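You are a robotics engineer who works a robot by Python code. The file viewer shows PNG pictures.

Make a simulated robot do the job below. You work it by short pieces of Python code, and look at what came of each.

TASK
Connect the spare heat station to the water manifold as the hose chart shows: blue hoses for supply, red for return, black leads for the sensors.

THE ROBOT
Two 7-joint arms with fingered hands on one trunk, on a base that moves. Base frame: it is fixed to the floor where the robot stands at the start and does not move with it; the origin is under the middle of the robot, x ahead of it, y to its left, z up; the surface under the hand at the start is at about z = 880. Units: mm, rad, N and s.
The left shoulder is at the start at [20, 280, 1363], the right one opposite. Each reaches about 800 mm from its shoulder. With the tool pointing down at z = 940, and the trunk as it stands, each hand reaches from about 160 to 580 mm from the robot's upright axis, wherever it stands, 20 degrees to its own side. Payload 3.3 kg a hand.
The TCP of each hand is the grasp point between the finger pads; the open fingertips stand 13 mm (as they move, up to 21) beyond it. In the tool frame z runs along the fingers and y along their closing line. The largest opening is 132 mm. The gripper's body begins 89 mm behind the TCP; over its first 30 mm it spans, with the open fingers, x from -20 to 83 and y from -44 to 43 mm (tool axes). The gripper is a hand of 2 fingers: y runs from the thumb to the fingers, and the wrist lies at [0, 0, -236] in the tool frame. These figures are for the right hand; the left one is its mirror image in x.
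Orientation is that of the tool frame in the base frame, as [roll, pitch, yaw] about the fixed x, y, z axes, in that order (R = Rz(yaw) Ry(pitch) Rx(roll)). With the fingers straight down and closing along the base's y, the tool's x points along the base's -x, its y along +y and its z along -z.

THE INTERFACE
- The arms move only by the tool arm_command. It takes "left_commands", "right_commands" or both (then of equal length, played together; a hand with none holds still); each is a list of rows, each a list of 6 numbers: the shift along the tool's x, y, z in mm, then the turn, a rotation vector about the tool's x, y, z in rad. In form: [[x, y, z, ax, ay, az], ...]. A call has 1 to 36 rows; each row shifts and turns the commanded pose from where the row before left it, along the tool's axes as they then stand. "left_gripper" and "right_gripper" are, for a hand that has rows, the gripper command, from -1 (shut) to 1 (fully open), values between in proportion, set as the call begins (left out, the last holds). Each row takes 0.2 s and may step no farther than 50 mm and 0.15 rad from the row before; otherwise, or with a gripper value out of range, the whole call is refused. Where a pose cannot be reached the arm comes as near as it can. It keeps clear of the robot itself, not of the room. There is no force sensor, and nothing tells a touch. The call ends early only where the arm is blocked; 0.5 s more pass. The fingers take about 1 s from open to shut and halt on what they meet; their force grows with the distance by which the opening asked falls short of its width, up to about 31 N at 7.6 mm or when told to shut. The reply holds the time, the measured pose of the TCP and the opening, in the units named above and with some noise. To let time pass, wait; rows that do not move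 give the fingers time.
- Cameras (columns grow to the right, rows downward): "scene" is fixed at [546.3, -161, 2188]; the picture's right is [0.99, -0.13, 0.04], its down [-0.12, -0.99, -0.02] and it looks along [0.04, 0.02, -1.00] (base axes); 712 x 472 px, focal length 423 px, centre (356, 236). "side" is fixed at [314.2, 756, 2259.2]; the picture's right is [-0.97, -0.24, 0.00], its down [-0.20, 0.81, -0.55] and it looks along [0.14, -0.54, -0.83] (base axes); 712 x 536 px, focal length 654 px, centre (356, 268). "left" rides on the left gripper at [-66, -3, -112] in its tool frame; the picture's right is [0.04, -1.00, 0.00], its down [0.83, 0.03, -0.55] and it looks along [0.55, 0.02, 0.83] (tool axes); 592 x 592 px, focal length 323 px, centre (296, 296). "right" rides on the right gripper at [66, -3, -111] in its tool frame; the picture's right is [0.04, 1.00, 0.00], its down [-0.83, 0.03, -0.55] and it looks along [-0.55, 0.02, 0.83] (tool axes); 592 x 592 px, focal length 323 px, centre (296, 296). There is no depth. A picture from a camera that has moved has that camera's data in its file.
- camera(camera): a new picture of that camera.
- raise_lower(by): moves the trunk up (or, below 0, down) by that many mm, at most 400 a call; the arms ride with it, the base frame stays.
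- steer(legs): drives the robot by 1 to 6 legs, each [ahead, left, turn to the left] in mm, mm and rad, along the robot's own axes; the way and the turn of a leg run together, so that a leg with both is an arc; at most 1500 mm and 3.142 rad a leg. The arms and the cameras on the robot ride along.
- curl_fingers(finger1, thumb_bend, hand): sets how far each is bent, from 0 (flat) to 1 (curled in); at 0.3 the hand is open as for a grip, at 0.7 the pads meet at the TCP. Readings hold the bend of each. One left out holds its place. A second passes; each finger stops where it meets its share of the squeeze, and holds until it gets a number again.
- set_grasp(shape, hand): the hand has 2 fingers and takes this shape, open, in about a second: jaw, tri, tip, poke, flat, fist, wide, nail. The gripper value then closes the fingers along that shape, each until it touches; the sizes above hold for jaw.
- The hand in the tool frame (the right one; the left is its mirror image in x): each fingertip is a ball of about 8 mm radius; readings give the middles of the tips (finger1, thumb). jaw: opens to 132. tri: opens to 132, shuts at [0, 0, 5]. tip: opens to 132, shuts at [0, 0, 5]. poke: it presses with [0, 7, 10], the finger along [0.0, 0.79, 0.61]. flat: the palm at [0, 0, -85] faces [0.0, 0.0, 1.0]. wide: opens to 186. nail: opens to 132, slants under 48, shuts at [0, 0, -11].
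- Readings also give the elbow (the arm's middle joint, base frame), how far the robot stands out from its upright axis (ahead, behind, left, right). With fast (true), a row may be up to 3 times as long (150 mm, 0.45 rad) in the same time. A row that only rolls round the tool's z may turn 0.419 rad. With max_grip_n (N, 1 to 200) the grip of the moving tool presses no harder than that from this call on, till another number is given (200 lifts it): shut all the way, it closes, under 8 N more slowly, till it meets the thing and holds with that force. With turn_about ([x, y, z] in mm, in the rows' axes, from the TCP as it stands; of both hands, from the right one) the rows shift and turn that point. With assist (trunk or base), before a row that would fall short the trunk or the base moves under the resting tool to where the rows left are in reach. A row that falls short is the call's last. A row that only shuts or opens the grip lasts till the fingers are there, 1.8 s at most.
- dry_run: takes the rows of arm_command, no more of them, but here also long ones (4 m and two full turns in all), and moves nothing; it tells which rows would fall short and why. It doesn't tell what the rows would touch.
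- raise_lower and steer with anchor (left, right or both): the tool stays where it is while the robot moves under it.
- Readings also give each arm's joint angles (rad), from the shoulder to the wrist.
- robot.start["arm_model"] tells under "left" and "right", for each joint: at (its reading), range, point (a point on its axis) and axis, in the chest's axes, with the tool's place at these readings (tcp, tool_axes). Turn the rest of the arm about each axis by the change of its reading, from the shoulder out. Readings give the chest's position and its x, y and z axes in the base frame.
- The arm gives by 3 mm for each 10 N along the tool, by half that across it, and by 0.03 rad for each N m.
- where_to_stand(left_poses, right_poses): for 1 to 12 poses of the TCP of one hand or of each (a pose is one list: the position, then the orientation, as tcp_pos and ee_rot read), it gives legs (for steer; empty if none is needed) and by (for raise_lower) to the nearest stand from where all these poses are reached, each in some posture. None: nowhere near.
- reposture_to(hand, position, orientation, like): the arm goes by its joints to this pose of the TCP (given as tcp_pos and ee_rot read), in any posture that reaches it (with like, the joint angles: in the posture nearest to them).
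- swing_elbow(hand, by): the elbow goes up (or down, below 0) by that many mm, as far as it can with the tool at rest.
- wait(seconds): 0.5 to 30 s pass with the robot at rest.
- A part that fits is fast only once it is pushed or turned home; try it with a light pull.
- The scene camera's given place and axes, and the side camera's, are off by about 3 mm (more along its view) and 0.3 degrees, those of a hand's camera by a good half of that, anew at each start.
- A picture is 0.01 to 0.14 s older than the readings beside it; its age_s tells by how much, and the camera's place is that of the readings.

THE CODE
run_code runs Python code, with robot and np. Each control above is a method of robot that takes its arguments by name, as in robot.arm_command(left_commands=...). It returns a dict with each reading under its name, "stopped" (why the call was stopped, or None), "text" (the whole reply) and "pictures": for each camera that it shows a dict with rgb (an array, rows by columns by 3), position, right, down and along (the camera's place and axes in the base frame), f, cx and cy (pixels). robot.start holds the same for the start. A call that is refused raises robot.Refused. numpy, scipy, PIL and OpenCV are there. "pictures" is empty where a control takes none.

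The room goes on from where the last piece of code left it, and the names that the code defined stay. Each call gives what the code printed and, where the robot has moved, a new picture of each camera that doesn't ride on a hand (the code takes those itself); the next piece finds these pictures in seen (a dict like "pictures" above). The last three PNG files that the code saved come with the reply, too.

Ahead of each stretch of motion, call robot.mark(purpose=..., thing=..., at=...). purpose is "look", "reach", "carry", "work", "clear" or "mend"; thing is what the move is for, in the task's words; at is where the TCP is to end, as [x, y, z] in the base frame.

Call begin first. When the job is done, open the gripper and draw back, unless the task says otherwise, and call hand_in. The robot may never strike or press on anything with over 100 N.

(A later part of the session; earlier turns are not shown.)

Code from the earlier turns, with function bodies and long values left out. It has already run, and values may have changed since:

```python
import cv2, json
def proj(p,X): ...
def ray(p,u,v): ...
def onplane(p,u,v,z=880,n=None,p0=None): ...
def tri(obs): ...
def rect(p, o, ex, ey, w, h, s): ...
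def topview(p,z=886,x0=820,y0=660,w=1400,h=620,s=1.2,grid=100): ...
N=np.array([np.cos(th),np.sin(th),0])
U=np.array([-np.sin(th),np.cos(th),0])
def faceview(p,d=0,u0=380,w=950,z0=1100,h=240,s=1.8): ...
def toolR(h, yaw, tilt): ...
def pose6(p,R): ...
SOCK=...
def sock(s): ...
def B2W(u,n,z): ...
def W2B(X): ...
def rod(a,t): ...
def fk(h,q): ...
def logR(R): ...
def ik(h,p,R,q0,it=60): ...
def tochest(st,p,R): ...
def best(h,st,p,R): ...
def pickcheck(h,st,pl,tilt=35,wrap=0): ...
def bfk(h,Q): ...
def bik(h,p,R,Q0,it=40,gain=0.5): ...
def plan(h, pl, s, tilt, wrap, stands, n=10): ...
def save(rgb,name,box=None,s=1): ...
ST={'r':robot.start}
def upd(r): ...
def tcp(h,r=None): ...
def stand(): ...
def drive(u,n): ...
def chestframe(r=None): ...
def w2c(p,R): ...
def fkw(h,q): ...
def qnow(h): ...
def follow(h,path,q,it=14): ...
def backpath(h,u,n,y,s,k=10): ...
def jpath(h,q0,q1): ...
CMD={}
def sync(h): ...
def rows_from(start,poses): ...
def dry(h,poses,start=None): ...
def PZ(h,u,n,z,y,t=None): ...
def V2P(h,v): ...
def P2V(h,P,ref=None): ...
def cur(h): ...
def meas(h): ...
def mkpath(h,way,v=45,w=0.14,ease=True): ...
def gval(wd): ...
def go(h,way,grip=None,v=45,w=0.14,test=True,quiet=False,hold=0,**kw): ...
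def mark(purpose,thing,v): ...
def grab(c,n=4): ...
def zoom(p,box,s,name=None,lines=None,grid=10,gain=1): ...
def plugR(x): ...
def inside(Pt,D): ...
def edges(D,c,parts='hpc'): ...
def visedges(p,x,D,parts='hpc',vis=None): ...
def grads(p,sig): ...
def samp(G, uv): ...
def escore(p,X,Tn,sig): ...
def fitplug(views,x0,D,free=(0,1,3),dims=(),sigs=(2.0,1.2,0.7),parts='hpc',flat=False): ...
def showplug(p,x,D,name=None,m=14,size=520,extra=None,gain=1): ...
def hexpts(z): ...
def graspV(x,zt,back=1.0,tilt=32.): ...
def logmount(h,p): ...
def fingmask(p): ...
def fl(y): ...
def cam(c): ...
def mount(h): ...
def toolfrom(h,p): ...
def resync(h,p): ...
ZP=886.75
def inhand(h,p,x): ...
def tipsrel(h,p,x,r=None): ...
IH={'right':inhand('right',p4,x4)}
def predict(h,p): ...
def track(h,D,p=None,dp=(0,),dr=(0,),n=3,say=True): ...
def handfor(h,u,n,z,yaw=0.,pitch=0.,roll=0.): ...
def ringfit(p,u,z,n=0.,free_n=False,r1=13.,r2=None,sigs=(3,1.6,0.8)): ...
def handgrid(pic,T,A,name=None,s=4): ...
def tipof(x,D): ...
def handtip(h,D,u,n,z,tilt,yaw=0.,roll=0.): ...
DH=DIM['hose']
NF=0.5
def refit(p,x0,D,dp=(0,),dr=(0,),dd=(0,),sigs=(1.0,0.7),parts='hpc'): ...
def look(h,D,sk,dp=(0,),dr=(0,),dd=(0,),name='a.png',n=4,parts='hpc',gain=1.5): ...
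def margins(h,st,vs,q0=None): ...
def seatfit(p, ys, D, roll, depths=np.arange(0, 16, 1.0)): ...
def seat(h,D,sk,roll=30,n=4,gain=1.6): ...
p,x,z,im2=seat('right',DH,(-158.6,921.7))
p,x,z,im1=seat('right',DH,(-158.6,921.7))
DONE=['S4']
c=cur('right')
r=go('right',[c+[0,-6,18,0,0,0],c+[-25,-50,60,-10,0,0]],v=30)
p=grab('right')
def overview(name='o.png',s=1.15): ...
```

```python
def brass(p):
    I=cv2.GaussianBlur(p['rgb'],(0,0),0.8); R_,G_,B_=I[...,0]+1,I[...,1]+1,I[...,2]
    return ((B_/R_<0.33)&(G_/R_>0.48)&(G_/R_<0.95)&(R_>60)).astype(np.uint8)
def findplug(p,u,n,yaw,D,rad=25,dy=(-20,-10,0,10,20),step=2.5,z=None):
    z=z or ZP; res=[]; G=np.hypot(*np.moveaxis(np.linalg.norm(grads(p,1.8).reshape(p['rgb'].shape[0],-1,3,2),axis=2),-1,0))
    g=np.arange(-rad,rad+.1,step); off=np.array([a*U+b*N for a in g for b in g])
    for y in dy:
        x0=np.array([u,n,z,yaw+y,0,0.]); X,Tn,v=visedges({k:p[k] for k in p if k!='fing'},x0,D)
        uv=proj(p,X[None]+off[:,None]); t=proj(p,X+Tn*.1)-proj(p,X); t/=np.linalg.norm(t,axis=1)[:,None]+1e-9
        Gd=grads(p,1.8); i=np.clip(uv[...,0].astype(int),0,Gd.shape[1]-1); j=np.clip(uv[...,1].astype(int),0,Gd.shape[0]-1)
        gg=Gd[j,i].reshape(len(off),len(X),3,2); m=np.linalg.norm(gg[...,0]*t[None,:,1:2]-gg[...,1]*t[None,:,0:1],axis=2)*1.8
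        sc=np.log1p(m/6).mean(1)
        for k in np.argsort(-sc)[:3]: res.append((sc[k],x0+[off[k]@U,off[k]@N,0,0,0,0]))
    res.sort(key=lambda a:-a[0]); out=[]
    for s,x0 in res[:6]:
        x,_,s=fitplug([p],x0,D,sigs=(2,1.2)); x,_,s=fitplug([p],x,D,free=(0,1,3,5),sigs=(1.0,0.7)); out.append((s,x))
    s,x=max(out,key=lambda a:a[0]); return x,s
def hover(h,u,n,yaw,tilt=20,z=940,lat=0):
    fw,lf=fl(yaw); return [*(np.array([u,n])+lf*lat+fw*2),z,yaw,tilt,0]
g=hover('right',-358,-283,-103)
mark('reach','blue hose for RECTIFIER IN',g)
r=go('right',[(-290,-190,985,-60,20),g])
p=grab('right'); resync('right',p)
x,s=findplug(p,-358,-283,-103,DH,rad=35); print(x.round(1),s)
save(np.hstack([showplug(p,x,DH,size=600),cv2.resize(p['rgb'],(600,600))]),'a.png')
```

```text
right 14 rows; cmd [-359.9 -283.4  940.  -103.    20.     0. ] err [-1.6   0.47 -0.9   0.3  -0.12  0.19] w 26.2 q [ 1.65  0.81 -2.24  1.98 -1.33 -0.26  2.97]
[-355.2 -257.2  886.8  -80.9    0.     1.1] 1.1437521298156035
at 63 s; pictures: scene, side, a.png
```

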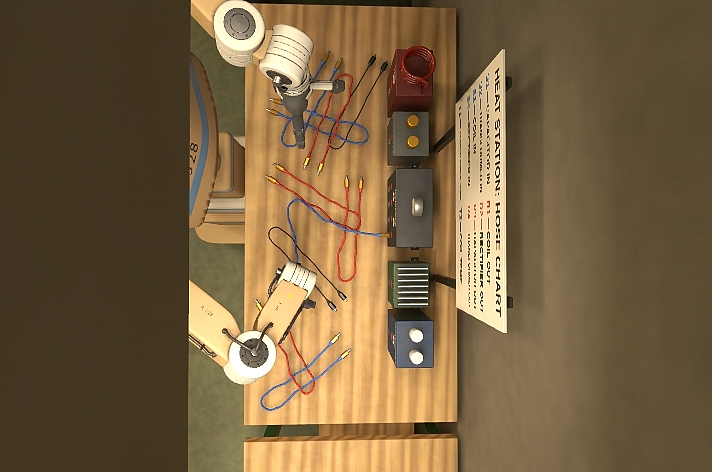

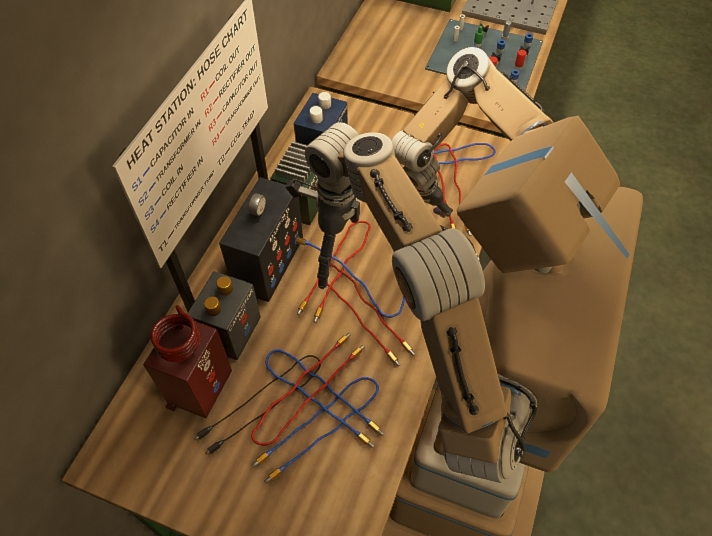

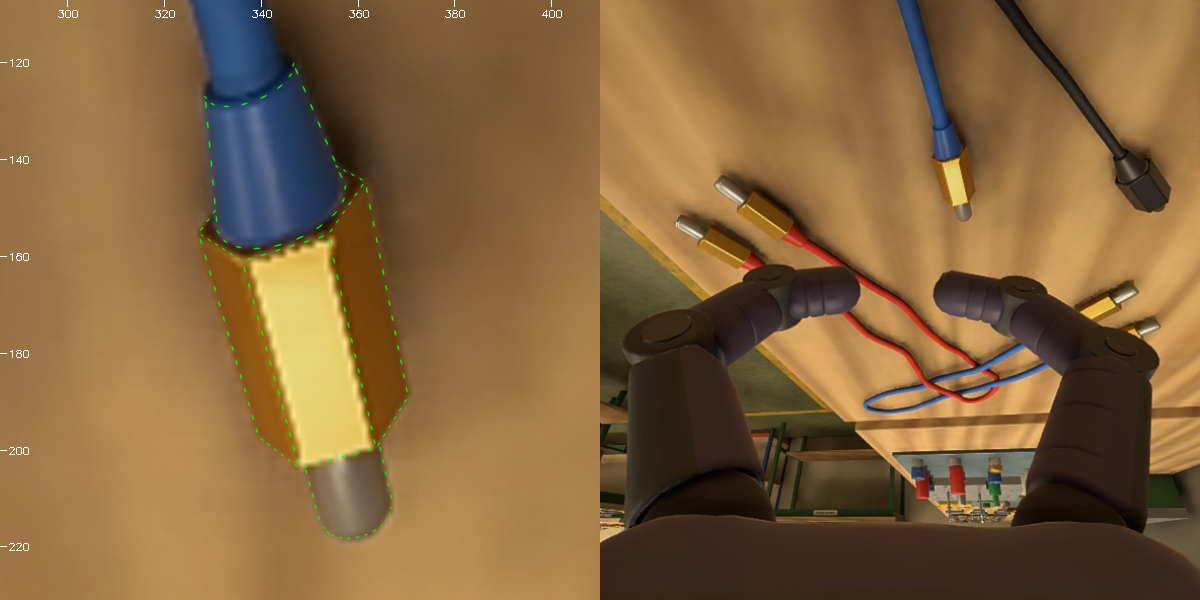

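```python
def touchz(tilt): t=np.radians(tilt); return 880+8.3*np.cos(t)+6.3*np.sin(t)-11*np.cos(t)
def graspV(h,x,tilt,back=5.0):
    fw,lf=fl(x[3]); c=x[:2]+fw*(11*np.sin(np.radians(tilt))-back)+lf*0.5
    return np.r_[c,touchz(tilt)-1.2,x[3],tilt,0]
def descend(h,x,tilt=20,back=5.0):
    g=graspV(h,x,tilt,back); c=cur(h); mid=g.copy(); mid[2]=g[2]+22
    return go(h,[mid,g],v=22,w=0.12)
def pinch(h,x,D,lift=22):
    g=cur(h)
    r=go(h,[g],grip=-1,hold=2,max_grip_n=5,quiet=True); t0=r[h+'_fingertips']
    p0=fingmask(grab(h,2)); IH[h]=inhand(h,p0,x)
    g[2]+=lift; mark('carry',THING[0],g)
    r=go(h,[g],v=9); t1=r[h+'_fingertips']; print('sep',round(t0[0][1]-t0[1][1],1),round(t1[0][1]-t1[1][1],1))
    return hold(h,D)
def hold(h,D,dp=(0,6,12,18),dr=(0,),name='a.png'):
    p=fingmask(grab(h,3)); x0=predict(h,p); res=[]
    tv=P2V(h,toolfrom(h,p)); T,A=toolfrom(h,p); tm=T+A@np.mean(ST['r'][h+'_fingertips'],0)
    for a in dp:
      for b in dr:
        x=x0+[0,0,0,0,a,b]; R=plugR(np.r_[x[:5],0]); rel=R.T@(tm-B2W(*x[:3])); x[:3]=W2B(tm-R@[rel[0],0,7.5])
        x,_,s=fitplug([p],x,D,free=(0,1,2,3,4),sigs=(2,1.4)); x,_,s=fitplug([p],x,D,free=(0,1,2,3,4,5),sigs=(1.0,0.7)); res.append((s,x))
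    s,x=max(res,key=lambda a:a[0]); x[5]=(x[5]+30)%60-30; IH[h]=inhand(h,p,x)
    print('held: plug',x.round(1),'score',round(s,2),'rel tilt',round(tv[4]-x[4],1),'rel yaw',round(x[3]-tv[3],1),'tips',np.mean(tipsrel(h,p,x),0).round(1))
    im=showplug(p,x,D,size=480,m=20,gain=1.3)
    if name: save(im,name)
    return p,x,im
THING=['blue hose to RECTIFIER IN']
mark('reach','blue hose for RECTIFIER IN',graspV('right',x,20))
r=descend('right',x)
p1=fingmask(grab('right',3)); x1,_,s=fitplug([p1],x,DH,sigs=(2,1.2,.7)); print(x1.round(1),round(s,2),tipsrel('right',p1,x1)); im0=showplug(p1,x1,DH,size=480,m=20,gain=1.3)
p,x,im=pinch('right',x1,DH)
save(np.hstack([im0,im]),'a.png')
```

```text
right 6 rows; cmd [-353.9 -256.9  878.4  -80.9   20.     0. ] err [-1.22  0.93  0.48 -0.05  0.23 -0.19] w 26.7 q [ 1.44  0.76 -2.2   1.82 -1.18 -0.49  2.52]
[-352.7 -256.7  886.8  -80.9    0.     1.1] 0.95 [[-2.9, 20.2, 1.5], [-2.5, -22.0, 1.4]]
right 4 rows; cmd [-353.9 -256.9  900.4  -80.9   20.     0. ] err [ 0.75 -1.04  0.08 -0.16  0.17 -0.03] w 10.9 q [ 1.49  0.78 -2.18  1.89 -1.25 -0.47  2.57]
sep 28.9 27.5
held: plug [-354.6 -260.7  905.4  -81.     3.7   14. ] score 1.22 rel tilt 16.6 rel yaw -0.0 tips [-4.9  0.4  4.4]
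at 68 s; pictures: scene, side, a.png
```

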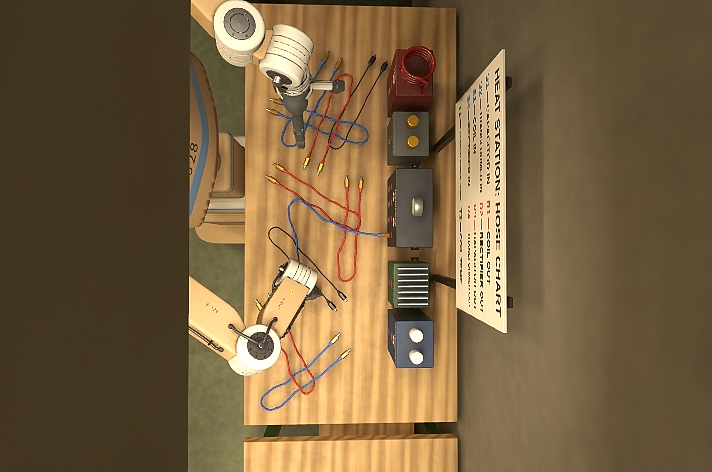

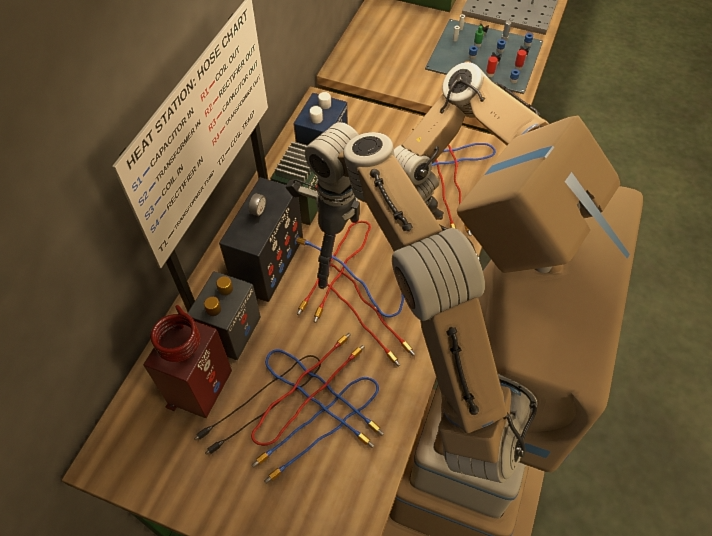

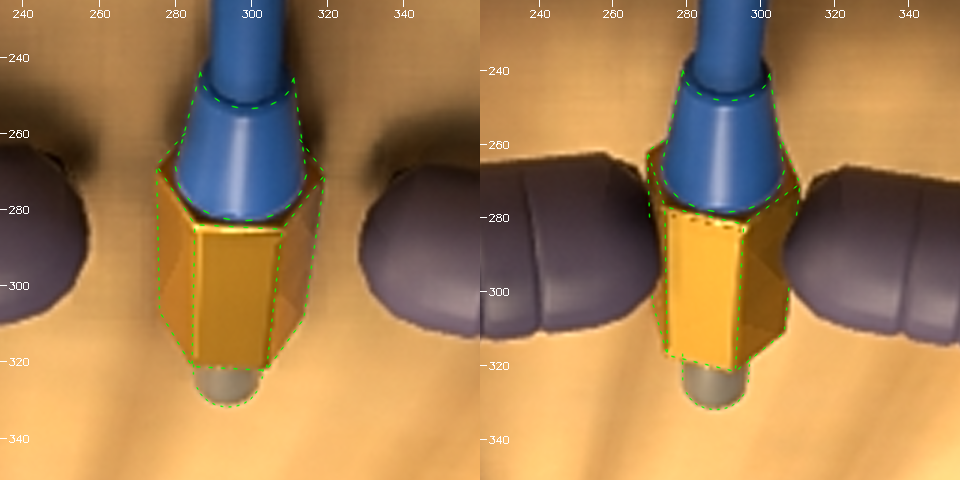

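```python
for k in SOCK: SOCK[k]=(SOCK[k][0]-(1.0 if k[0] in 'SRT' else 0),{917.8:921.5,972.8:976.5,1028:1031.5}.get(SOCK[k][1],SOCK[k][1]))
def reltilt(h):
    a=V2P(h,[0,0,0,0,20,0])[1]@IH[h][1][:,0]; return 20-np.degrees(np.arcsin(a[2]))
MINT=15.
def pre(h,D,s,gap=15): return handtip(h,D,SOCK[s][0],NF-gap,SOCK[s][1],max(MINT,reltilt(h)))
def look(h,D,s,dp=(0,),dr=(0,),dd=(0,),name='a.png',n=4,parts='hpc',gain=1.5):
    p=fingmask(grab(h,n)); x0=predict(h,p)
    if len(dr)>1:
        res=[]
        for a in dp:
          for b in dr:
            x=x0+[0,0,0,0,a,b]; x,_,sc=fitplug([p],x,D,free=(0,1,2,3,4),sigs=(2,1.4),parts=parts); x,_,sc=fitplug([p],x,D,free=(0,1,2,3,4,5),sigs=(1.0,0.7),parts=parts); res.append((sc,x))
        res.sort(key=lambda a:-a[0])
    else: res=refit(p,x0,D,dp,dr,dd,parts=parts)
    s_,x=res[0]; x[5]=(x[5]+30)%60-30; IH[h]=inhand(h,p,x); tv=P2V(h,toolfrom(h,p))
    ys,sc,X=ringfit(p,*SOCK[s],n=NF,r1=12.65,sigs=(4,2.5,1.5,.8)); y2,sc2,_=ringfit(p,ys[0],ys[1],n=NF,r1=12.65,free_n=True,sigs=(1,.7))
    hole=(np.array([ys[0],ys[2],ys[1]])+np.array([y2[0],y2[2],y2[1]]))/2 if abs(y2[2]-NF)<3 else np.array([ys[0],ys[2],ys[1]])
    d=tipof(x,D)-hole
    print('score %.2f tip-hole'%s_,d.round(1),'yaw %.1f pitch %.1f roll %.0f rel %.1f'%(x[3],x[4],x[5],tv[4]-x[4]),'tips',np.mean(tipsrel(h,p,x),0).round(1),'ring',ys[:2].round(1),round(y2[2],1),round(sc,2),'hand',tv.round(1))
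    im=showplug(p,x,D,size=480,m=30,extra=[(X,(255,255,0))],gain=gain)
    if name: save(im,name)
    return p,x,d,im
resync('right',p)
g=pre('right',DH,'recI'); v=cur('right'); print(g.round(1))
mark('carry',THING[0],g)
r=go('right',[(v[0]+3,v[1]+20,925,-72,19),(-325,-140,945,-30,18),(g[0]-2,g[1]-22,g[2]+6,g[3]-2,g[4]),g],v=32,w=0.11,grip=-1,max_grip_n=18); print(r['right_fingertips'])
p,x,d,im=look('right',DH,'recI',dp=(0,8),dr=(-15,0,15))
```

```text
[-296.9  -42.   915.     0.1   16.6    0. ]
right 16 rows; cmd [-296.9  -42.   915.     0.1   16.6    0. ] err [-1.22  1.36  0.62 -0.19  0.12  0.25] w 8.6 q [ 1.54  0.6  -2.16  1.18 -0.75  0.01  0.68]
[[-0.3, 11.9, -10.9], [-0.1, -14.3, -10.6]]
score 1.01 tip-hole [ -0.3 -15.3   3.5] yaw -0.8 pitch 4.9 roll 12 rel 11.8 tips [-3.1  1.   3.1] ring [-299.9  919.7] -0.2 1.22 hand [-297.5  -41.5  913.6   -0.1   16.7    0.1]
at 71 s; pictures: scene, side, a.png
```

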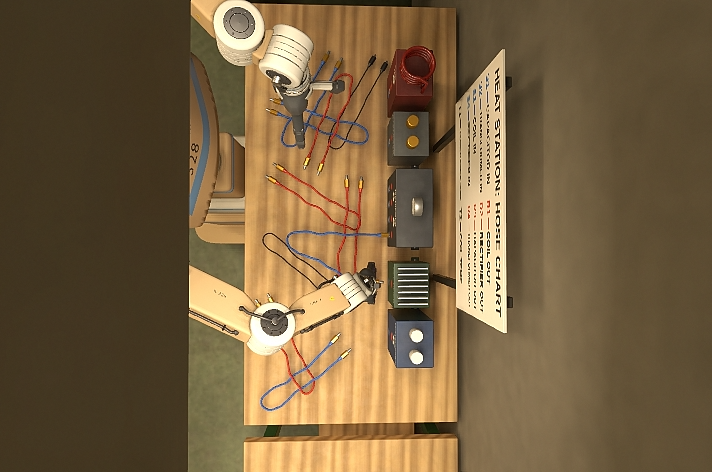

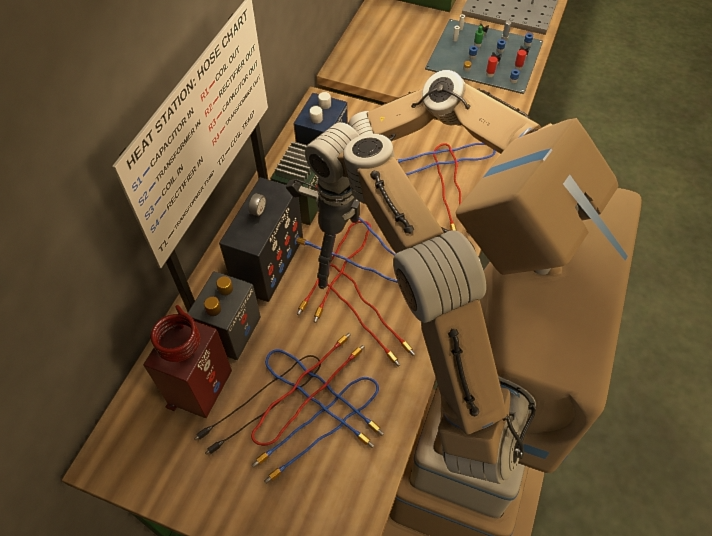

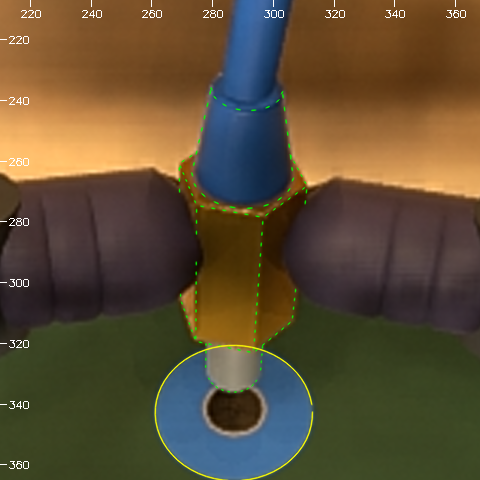

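```python
def tipcmd(h,D):
    t,M=IH[h]; T,A=CMD[h]; return W2B(T+A@(t+M[:,0]*(D['L']/2+D['pl'])))
def shift(h,D,x,d,gap,tilt=None):
    c=cur(h); tp=tipcmd(h,D)-d+[0,-gap,0]; t,M=IH[h]
    if tilt is None: tilt=max(MINT,c[4]-x[4])
    v=[0,0,0,c[3]-x[3],tilt,c[5]]; A=V2P(h,v)[1]
    return np.r_[W2B(B2W(*tp)-A@(t+M[:,0]*(D['L']/2+D['pl']))),v[3:]]
g=shift('right',DH,x,d,2.0)
mark('work','blue hose into RECTIFIER IN',g+[0,16,0,0,0,0])
r=go('right',[g+[0,-5,0,0,0,0],g],v=6,hold=1)
p,x,d,im=look('right',DH,'recI',dd=(-1.5,0,1.5))
```

```text
right 5 rows; cmd [-296.9  -28.9  912.2    0.9   15.     0. ] err [-1.53  1.37 -0.22 -0.03 -0.05 -0.09] w 8.5 q [ 1.52  0.52 -2.18  1.01 -0.77  0.12  0.62]
score 0.98 tip-hole [ 0.  -2.2 -0.3] yaw 0.1 pitch 3.4 roll 12 rel 11.7 tips [-3.  1.  3.] ring [-300.6  921.6] 0.3 0.99 hand [-298.4  -28.4  912.2    0.8   15.    -0.1]
at 73 s; pictures: scene, side, a.png
```

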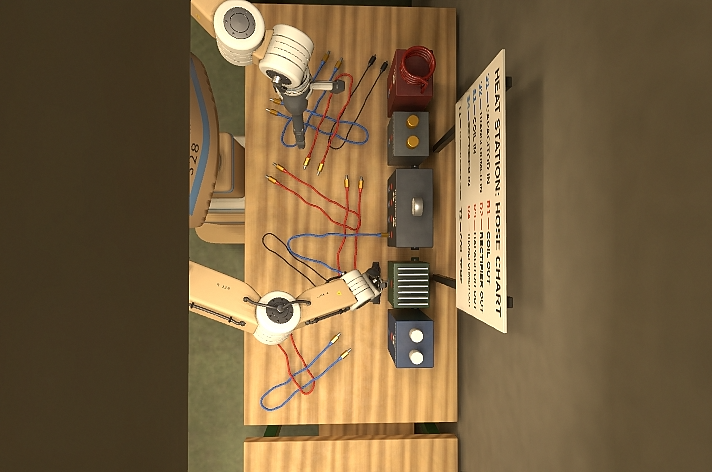

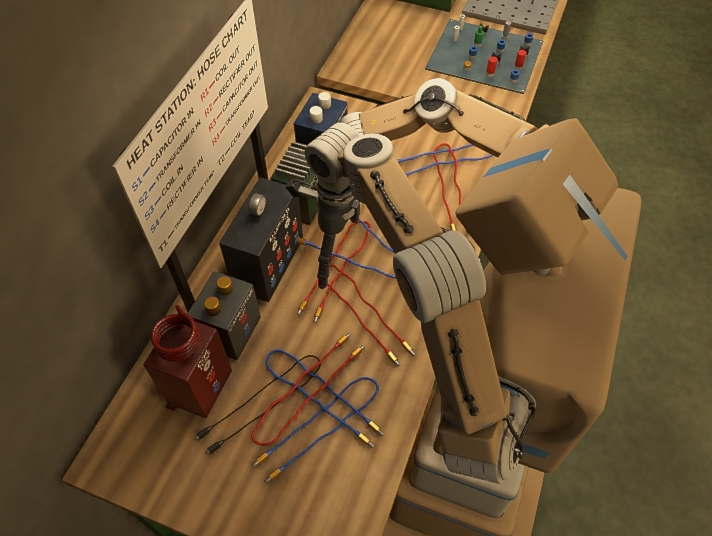

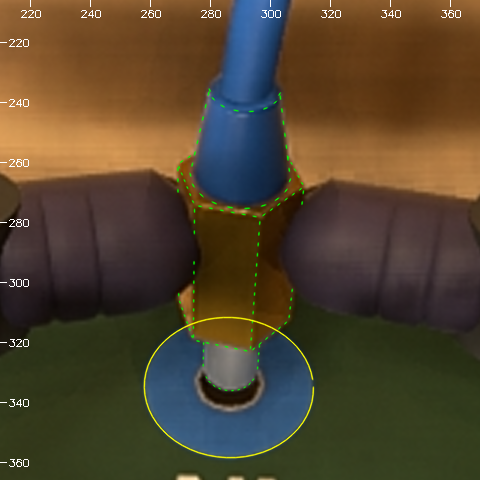

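```python
def enter(h,D,x,d,deep=6.5):
    c=cur(h); tips=np.mean(tipsrel(h,LAST['p'],x),0); arm=D['L']/2+D['pl']-tips[0]-2
    a=c+[-d[0],-d[1]+2.5,-d[2],0,0,0]; rise=arm*np.sin(np.radians(x[4]))
    b=c+[-d[0],-d[1]+4.0,-d[2]+rise*0.8,0,0,0]; e=c+[-d[0],-d[1]+deep,-d[2]+rise,0,0,0]
    return go(h,[a,b,e],v=3,hold=0)
LAST={'p':p}
r=enter('right',DH,x,d)
p,x,z,im1=seat('right',DH,SOCK['recI'],roll=x[5]); save(im1,'a.png')
```

```text
right 5 rows; cmd [-297.   -20.2  914.1    0.9   15.     0. ] err [-1.21 -0.33  0.12 -0.08 -0.33 -0.09] w 8.8 q [ 1.51  0.49 -2.18  0.94 -0.77  0.16  0.61]
depth 3.5 yaw 0.8 pitch 0.1 roll 7 score 0.84 tips [-1.5  1.   2.6] ring [-300.8  921.1] 0.92 hand [-298.7  -20.7  913.     0.8   14.8   -0.2]
at 74 s; pictures: scene, side, a.png
```

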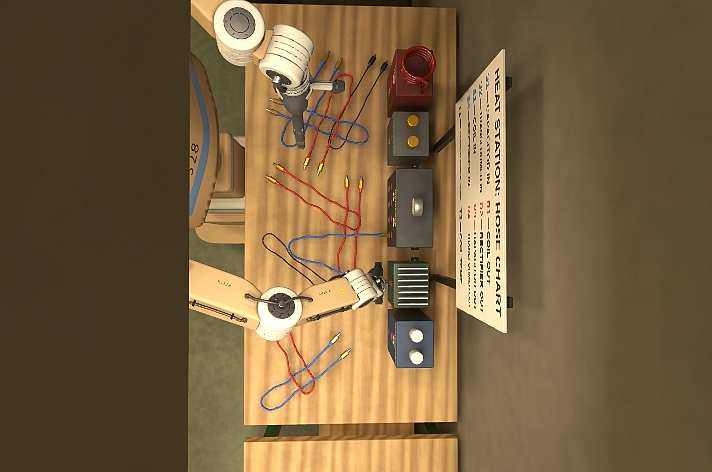

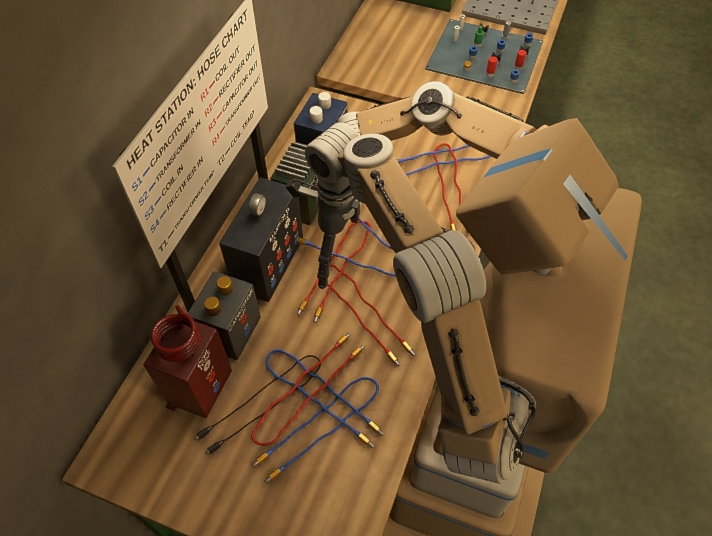

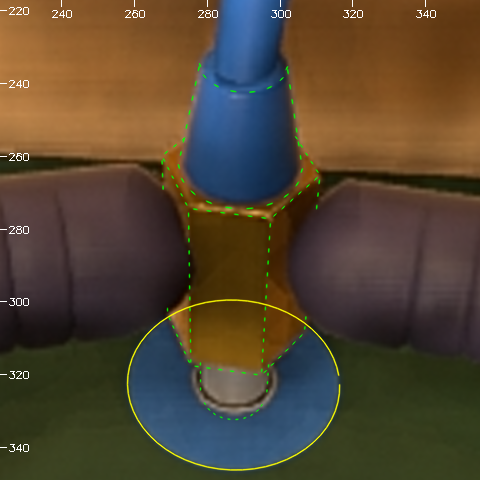

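```python
def pushhome(h,D,depth,extra=4.5,dt=2.):
    c=cur(h); return go(h,[c+[0,D['pl']-depth+extra,0,0,dt,0]],v=3.2,hold=1,grip=-1,max_grip_n=200)
r=pushhome('right',DH,z[0]); print(r['right_fingertips'])
p,x,z,im1=seat('right',DH,SOCK['recI'],roll=x[5]); save(im1,'a.png')
```

```text
right 7 rows; cmd [-297.    -5.2  914.1    0.9   17.     0. ] err [-1.88 -8.57 -2.08 -0.28 -1.07  0.03] w 6.1 q [ 1.48  0.46 -2.18  0.88 -0.75  0.18  0.6 ]
[[-0.3, 11.2, -11.7], [0.2, -13.4, -10.8]]
depth 8.7 yaw 0.9 pitch 3.4 roll 6 score 0.86 tips [0.2 1.  2. ] ring [-299.7  921.9] 0.89 hand [-297.9  -13.7  912.     0.8   16.    -0. ]
at 76 s; pictures: scene, side, a.png
```

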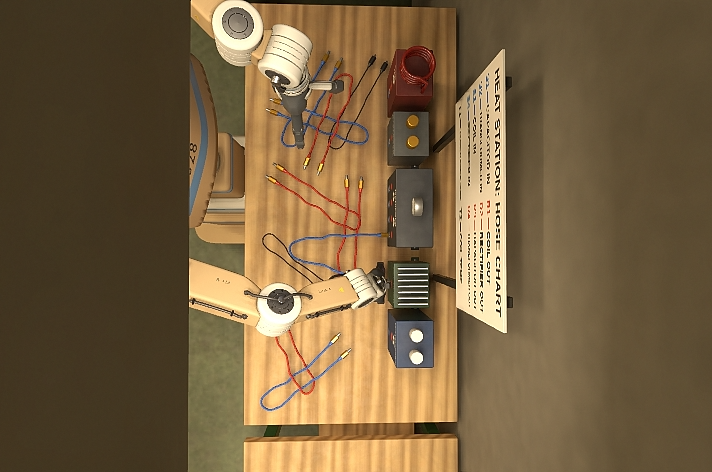

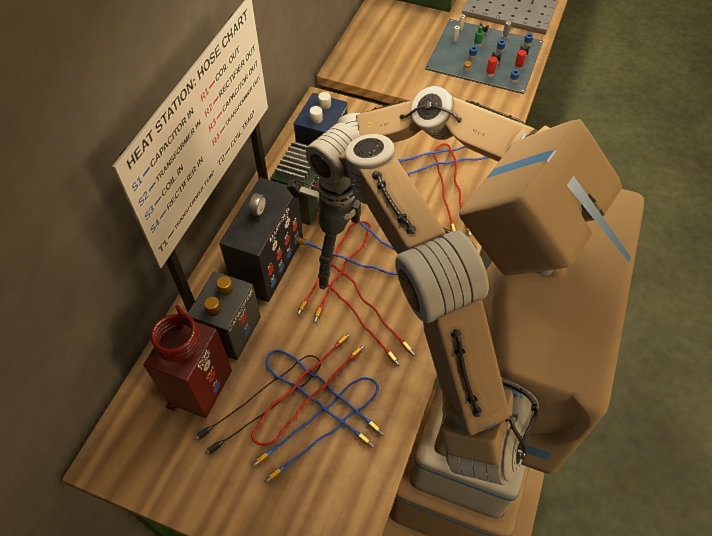

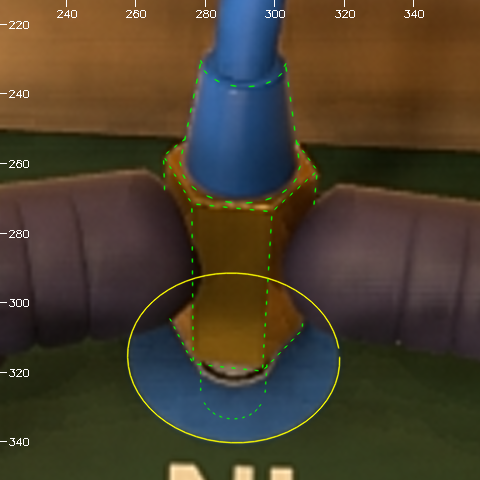

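```python
r=go('right',[cur('right')+[0.3,0.5,2.2,0,-1,0]],v=2,hold=1)
p,x,z,im1=seat('right',DH,SOCK['recI'],roll=x[5])
if z[0]<13.4:
    r=go('right',[cur('right')+[0,min(3.,14-z[0]),0,0,0,0]],v=2,hold=1)
    p,x,z,im2=seat('right',DH,SOCK['recI'],roll=x[5]); im1=np.hstack([im1,im2])
save(im1,'a.png')
```

```text
right 3 rows; cmd [-296.7   -4.7  916.3    0.9   16.     0. ] err [-2.25 -4.83 -3.08 -0.24 -0.7  -0.03] w 6.2 q [ 1.48  0.44 -2.19  0.84 -0.76  0.21  0.59]
depth 12.8 yaw 0.3 pitch 1.2 roll 5 score 0.89 tips [0.4 1.  2.4] ring [-299.5  921.9] 0.78 hand [-297.4   -9.5  913.2    0.6   15.5   -0.1]
right 2 rows; cmd [-296.7   -3.5  916.3    0.9   16.     0. ] err [-2.25 -6.07 -2.98 -0.3  -0.59 -0.03] w 6.2 q [ 1.48  0.44 -2.19  0.83 -0.76  0.21  0.59]
depth 12.9 yaw 0.2 pitch 0.9 roll 6 score 0.88 tips [0.4 1.  2.4] ring [-299.4  922. ] 0.79 hand [-297.3   -9.4  913.3    0.6   15.5   -0.1]
at 77 s; pictures: scene, side, a.png
```

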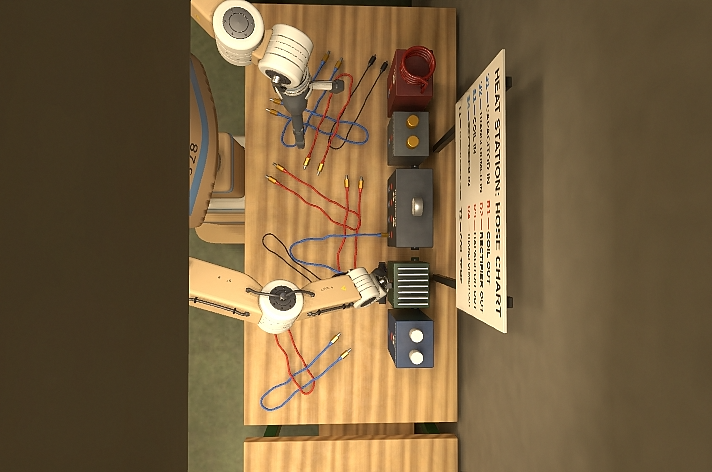

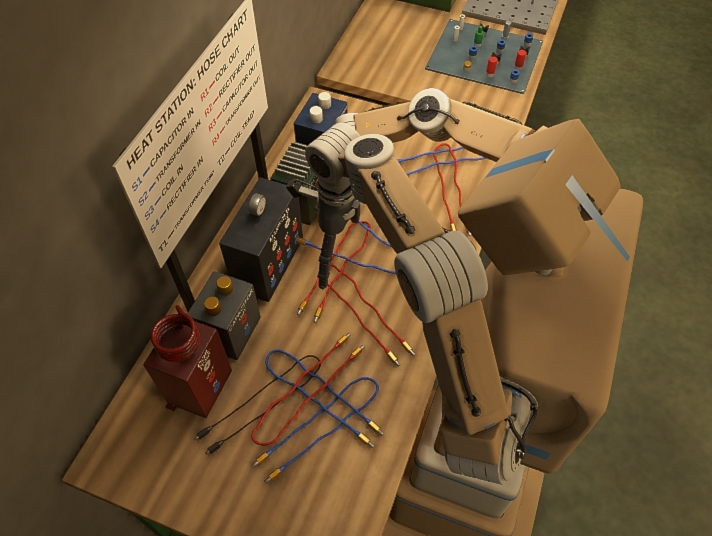

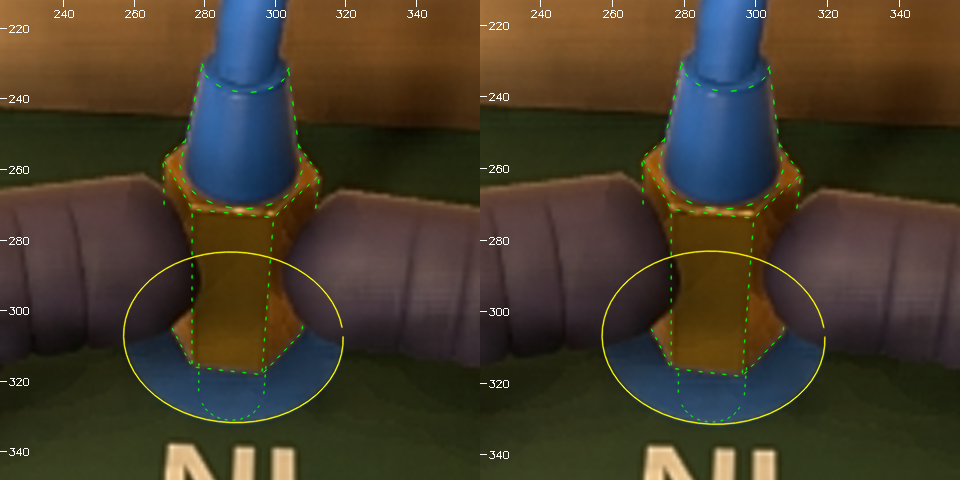

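```python
r=go('right',[cur('right')+[0.3,2.5,0.3,0,0,0]],v=2.5,hold=1)
p,x,z,im2=seat('right',DH,SOCK['recI'],roll=x[5])
for s in['recI','recO']: print(ringfit(p,*SOCK[s],n=NF,r1=12.65,free_n=True)[0].round(1))
save(np.hstack([im2,zoom(p,(250,260,330,340),6,gain=2)]),'a.png')
```

```text
right 3 rows; cmd [-296.4   -1.   916.6    0.9   16.     0. ] err [-2.44 -8.48 -3.08 -0.3  -0.76 -0.03] w 5.7 q [ 1.48  0.43 -2.19  0.81 -0.76  0.23  0.58]
depth 12.9 yaw 0.3 pitch 0.5 roll 5 score 0.89 tips [0.  1.1 2.8] ring [-300.9  921.4] 0.76 hand [-298.8   -9.7  913.2    0.7   15.2   -0.1]
[-300.9  919.4    3.6   12.6]
[-301.   976.     1.1   12.6]
at 78 s; pictures: scene, side, a.png
```

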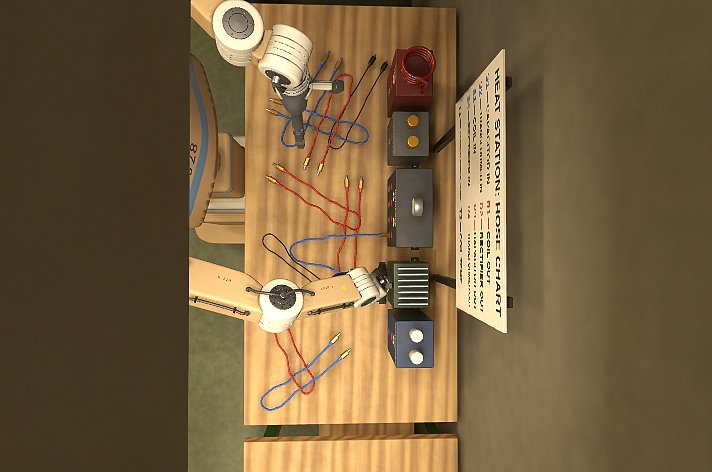

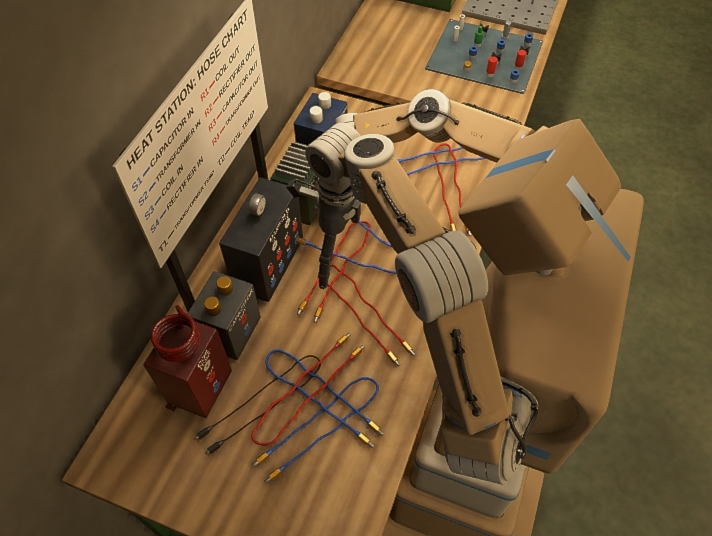

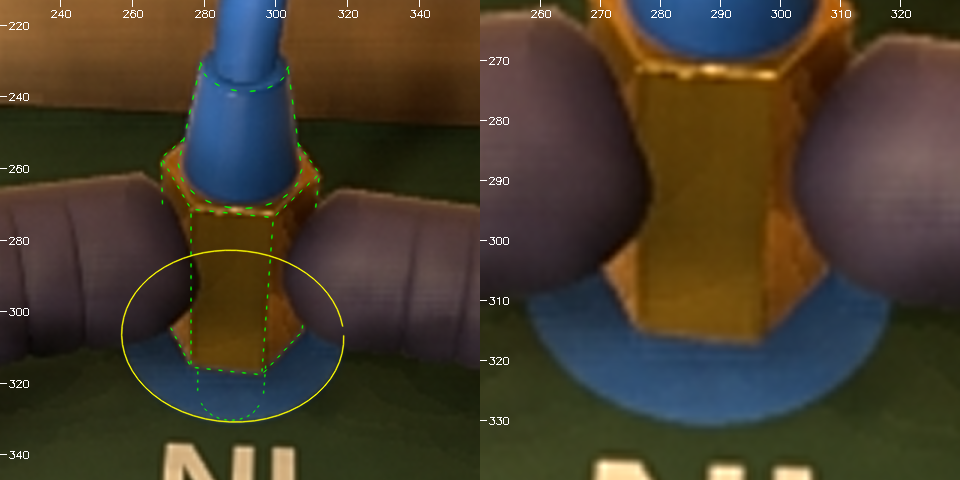

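```python
def twisted(h,v,ang,axisp):
    T,A=V2P(h,v); Rr=rod(N,np.radians(ang)); return P2V(h,(axisp+Rr@(T-axisp),Rr@A))
def axispt(h,p,x):
    T,A=toolfrom(h,p); return CMD[h][0]+(B2W(*x[:3])-T)
g=twisted('right',cur('right')+[0,-1,-0.7,0,0,0],7,axispt('right',p,x)); print(g.round(1))
r=go('right',[g],w=0.05,hold=1)
p,x,z,im2=seat('right',DH,SOCK['recI'],roll=x[5]+5)
save(np.hstack([im2,zoom(p,(250,260,330,340),6,gain=2)]),'a.png')
```

```text
[-295.3   -2.   916.2    0.9   16.1    7. ]
right 5 rows; cmd [-295.3   -2.   916.2    0.9   16.1    7. ] err [-3.04 -7.14 -3.22 -0.37 -0.86  0.11] w 5.9 q [ 1.45  0.47 -2.16  0.75 -0.71  0.35  0.54]
depth 13.1 yaw 0.6 pitch -0.1 roll 6 score 0.91 tips [0.9 0.3 2.4] ring [-300.4  921.7] 0.77 hand [-297.8   -8.6  913.4    0.5   15.3    6.9]
at 79 s; pictures: scene, side, a.png
```

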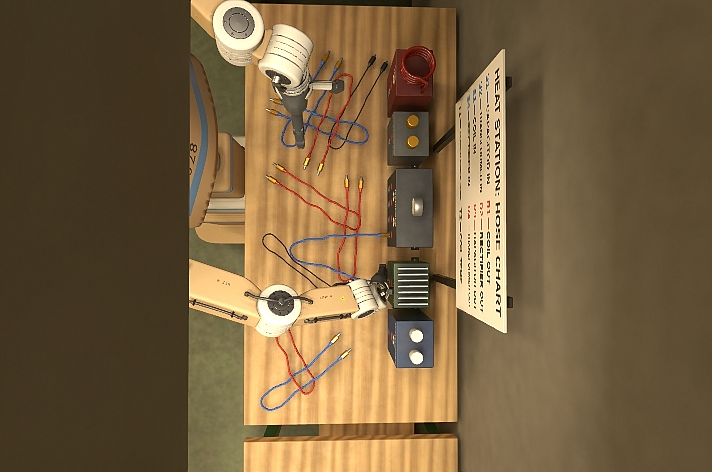

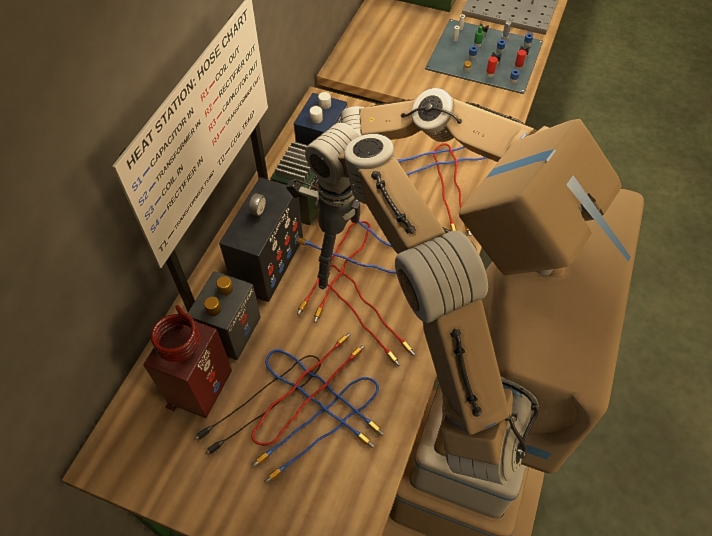

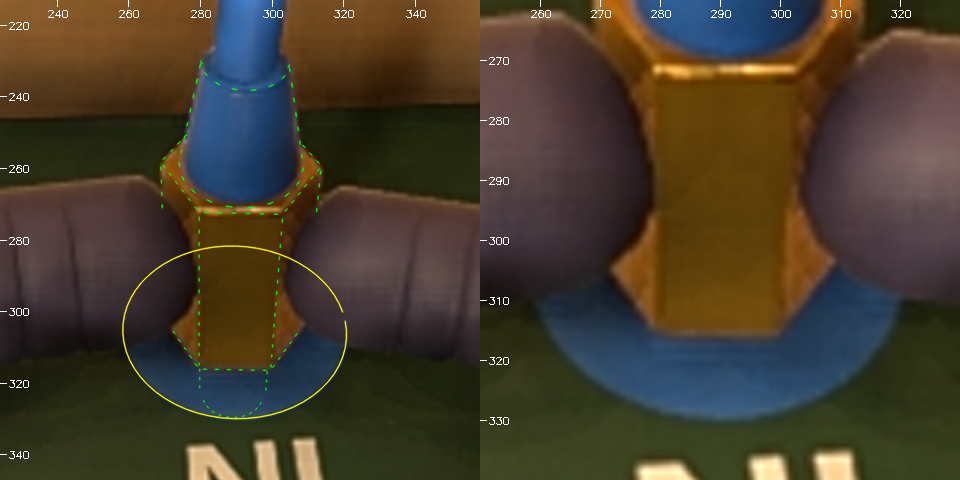

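```python
def letgo(h,s,opening=24,pull=2.0):
    m=meas(h); c=cur(h); g=np.r_[m[0]+1.0,m[1]-pull-0.5,m[2]+0.3,c[3:]]
    r=go(h,[g],v=8,quiet=True); m2=meas(h); print('pull: hand moved',(m2-m)[:3].round(1),'lag',round(m2[1]-g[1],1))
    DONE.append(s); mark('clear',s+' plug',g+[0,-10,30,0,0,0]); g[1]+=pull
    r=go(h,[g],grip=gval(opening),quiet=True); return g
c=letgo('right','recI')
print(dry('right',[V2P('right',v) for v in[c+[0,-8,25,0,0,0],(-400,-100,965,20,20),(-490,-148,935,48,20),(-490,-148,880,48,20),(-480,-130,925,40,20),(-449,-50,915,0,15),(-449,-2,916,0,16)]]))
g=hover('right',-475.2,-161.6,48.6)
mark('reach','blue hose for TRANSFORMER IN',g)
r=go('right',[c+[0,-8,25,0,0,0],(-380,-95,965,18,20,2),g],v=40)
p=grab('right'); resync('right',p)
x,s=findplug(p,-475.2,-161.6,48.6,DH,rad=10,dy=(-5,0,5)); xb,sb=findplug(p,-522,-130.6,42.5,DH,rad=10,dy=(-5,0,5)); print(x.round(1),s,xb.round(1),sb)
fw,lf=fl(x[3]); print('twin',(xb-x)[:2]@fw,(xb-x)[:2]@lf)
save(p['rgb'],'a.png',s=1.5)
```

```text
pull: hand moved [ 0.2 -0.2  0.3] lag 2.3
right hand would fall short: row 7 (row 7: joint 3 at its end (1 is at the shoulder); short by 17.0 mm and 0.0 rad; the last pose is in reach with the trunk moved by -50.0 mm; with assist the robot looks for a place from which the rows are in reach)
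right 10 rows; cmd [-473.7 -160.3  940.    48.6   20.     0. ] err [-0.12 -1.38 -0.4  -0.03  0.11  0.35] w 25.4 q [ 1.54  1.14 -2.16  1.09 -0.73  0.51 -0.71]
[-478.4 -161.8  886.8   47.2    0.    -2.4] 0.8273644416300368 [-525.2 -130.5  886.8   40.9    0.     1.9] 0.8323974464537878
twin -13.044549649183546 -54.734886634004866
at 83 s; pictures: scene, side, a.png
```

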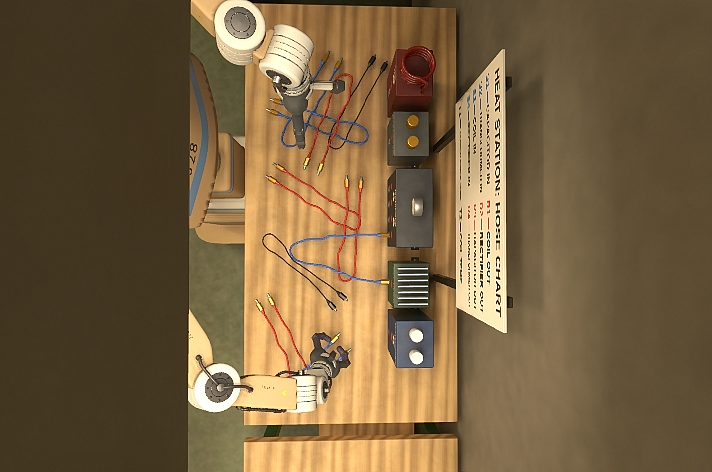

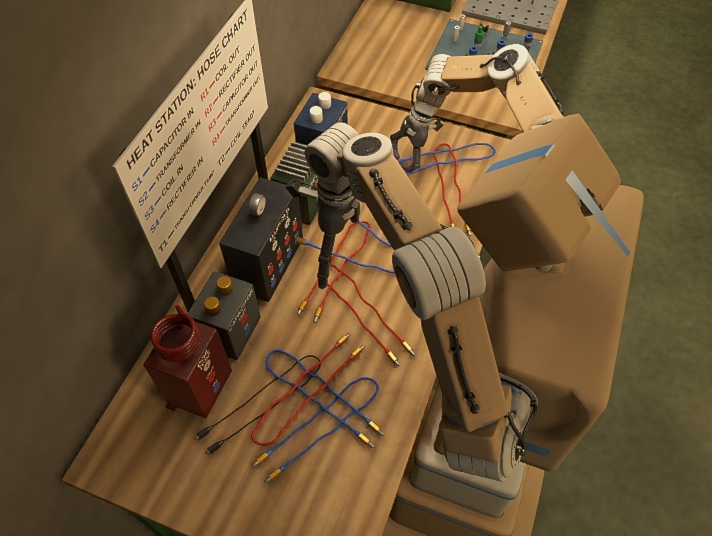

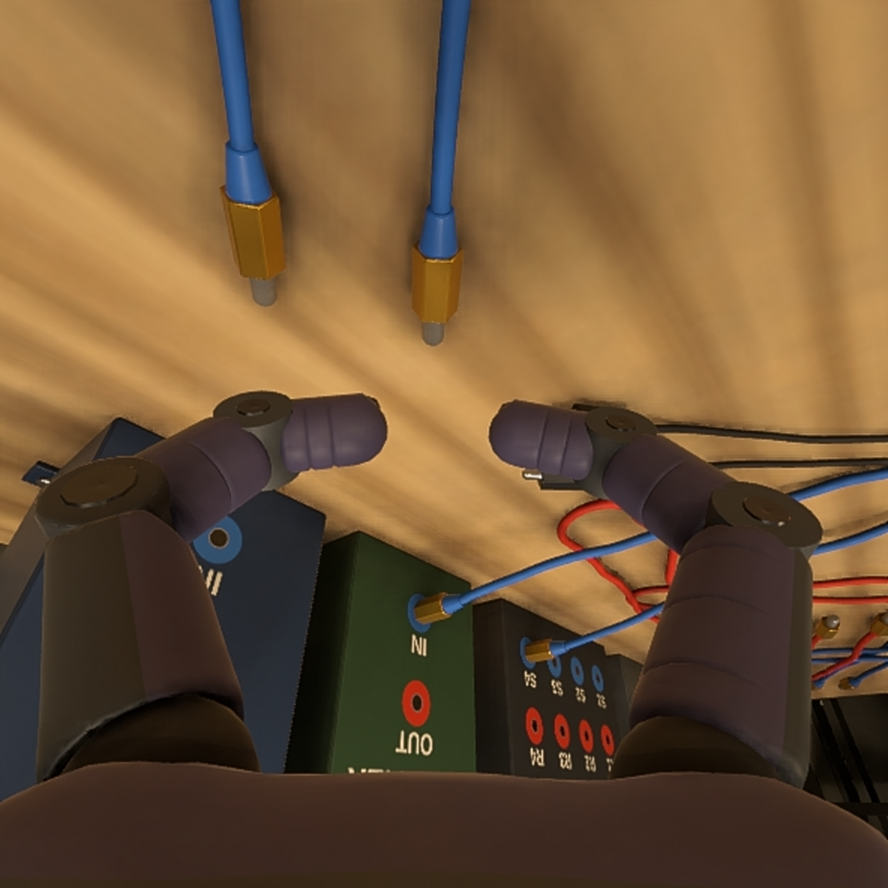

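```python
QU=np.array([1.48,0.4,-2.15,0.95,-0.8,0.1,0.7])
dus=np.arange(-280,241,40)
for z in(916,971,1026):
  for dz in(-20,-70,-120,-170):
    pr=[tochest((280,-572,dz,0),*V2P('right',(du,-3,z,0,16))) for du in dus]
    Q,m,j,_=bik('right',np.array([a for a,b in pr]),np.array([b for a,b in pr]),np.tile(QU,(len(dus),1)),it=40)
    print(z,dz,' '.join('%5.2f'%(min(a,q[3]-0.3) if a>0 else -1) for a,q in zip(m,Q)))
print('du      ',' '.join('%5d'%d for d in dus))
fingmask(p); ims=[]
for s,ro in[('recI',6),('S4',26)]:
    ys,sc,X=ringfit(p,*SOCK[s],n=NF,r1=12.65,sigs=(2,1.2,.8)); z,xx,sc2=seatfit(p,ys,DH,ro,depths=np.arange(8,16.)); print(s,ys.round(1),z.round(1),round(sc2,2)); ims.append(showplug(p,xx,DH,size=480,m=10,gain=1.6,extra=[(X,(255,255,0))]))
ims.append(zoom(p,(262,385,322,435),9.6,gain=1.8))
save(np.hstack(ims),'a.png')
```

```text
916 -20 -1.00 -1.00 -1.00  0.10  0.22  0.33  0.38  0.39  0.36  0.28  0.17 -1.00 -1.00 -1.00
916 -70 -1.00 -1.00  0.10  0.27  0.42  0.49  0.48  0.46  0.45  0.44  0.37  0.21 -1.00 -1.00
916 -120 -1.00 -0.03  0.20  0.39  0.44  0.43  0.43  0.42  0.41  0.40  0.40  0.27  0.08 -1.00
916 -170 -1.00 -1.00  0.24  0.38  0.38  0.38  0.38  0.38  0.38  0.38  0.37  0.28  0.11 -1.00
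971 -20 -1.00 -1.00  0.12  0.28  0.43  0.48  0.47  0.46  0.45  0.44  0.39  0.22 -1.00 -1.00
971 -70 -1.00 -0.03  0.21  0.40  0.43  0.42  0.42  0.42  0.41  0.40  0.39  0.27  0.09 -1.00
971 -120 -1.00 -1.00  0.25  0.38  0.37  0.37  0.38  0.38  0.38  0.38  0.37  0.28  0.11 -1.00
971 -170 -1.00 -1.00  0.19  0.32  0.32  0.33  0.34  0.34  0.35  0.35  0.35  0.27  0.10 -1.00
1026 -20 -1.00 -0.08  0.22  0.41  0.42  0.42  0.42  0.41  0.41  0.40  0.39  0.27  0.09 -1.00
1026 -70 -1.00 -1.00  0.25  0.37  0.37  0.37  0.37  0.38  0.38  0.37  0.37  0.28  0.11 -1.00
1026 -120 -1.00 -1.00  0.17  0.31  0.31  0.32  0.33  0.34  0.35  0.35  0.35  0.26  0.10 -1.00
1026 -170 -1.00 -1.00 -1.00  0.19  0.26  0.28  0.29  0.31  0.32  0.32  0.30  0.22  0.01 -1.00
du        -280  -240  -200  -160  -120   -80   -40     0    40    80   120   160   200   240
recI [-301.2  919.9    0.5   12.6] [11.9  4.3  0.8  9.1] 1.1
S4 [-160.6  919.7    0.5   12.6] [10.7 10.1 -2.8 29.7] 1.1
at 83 s; pictures: a.png
```

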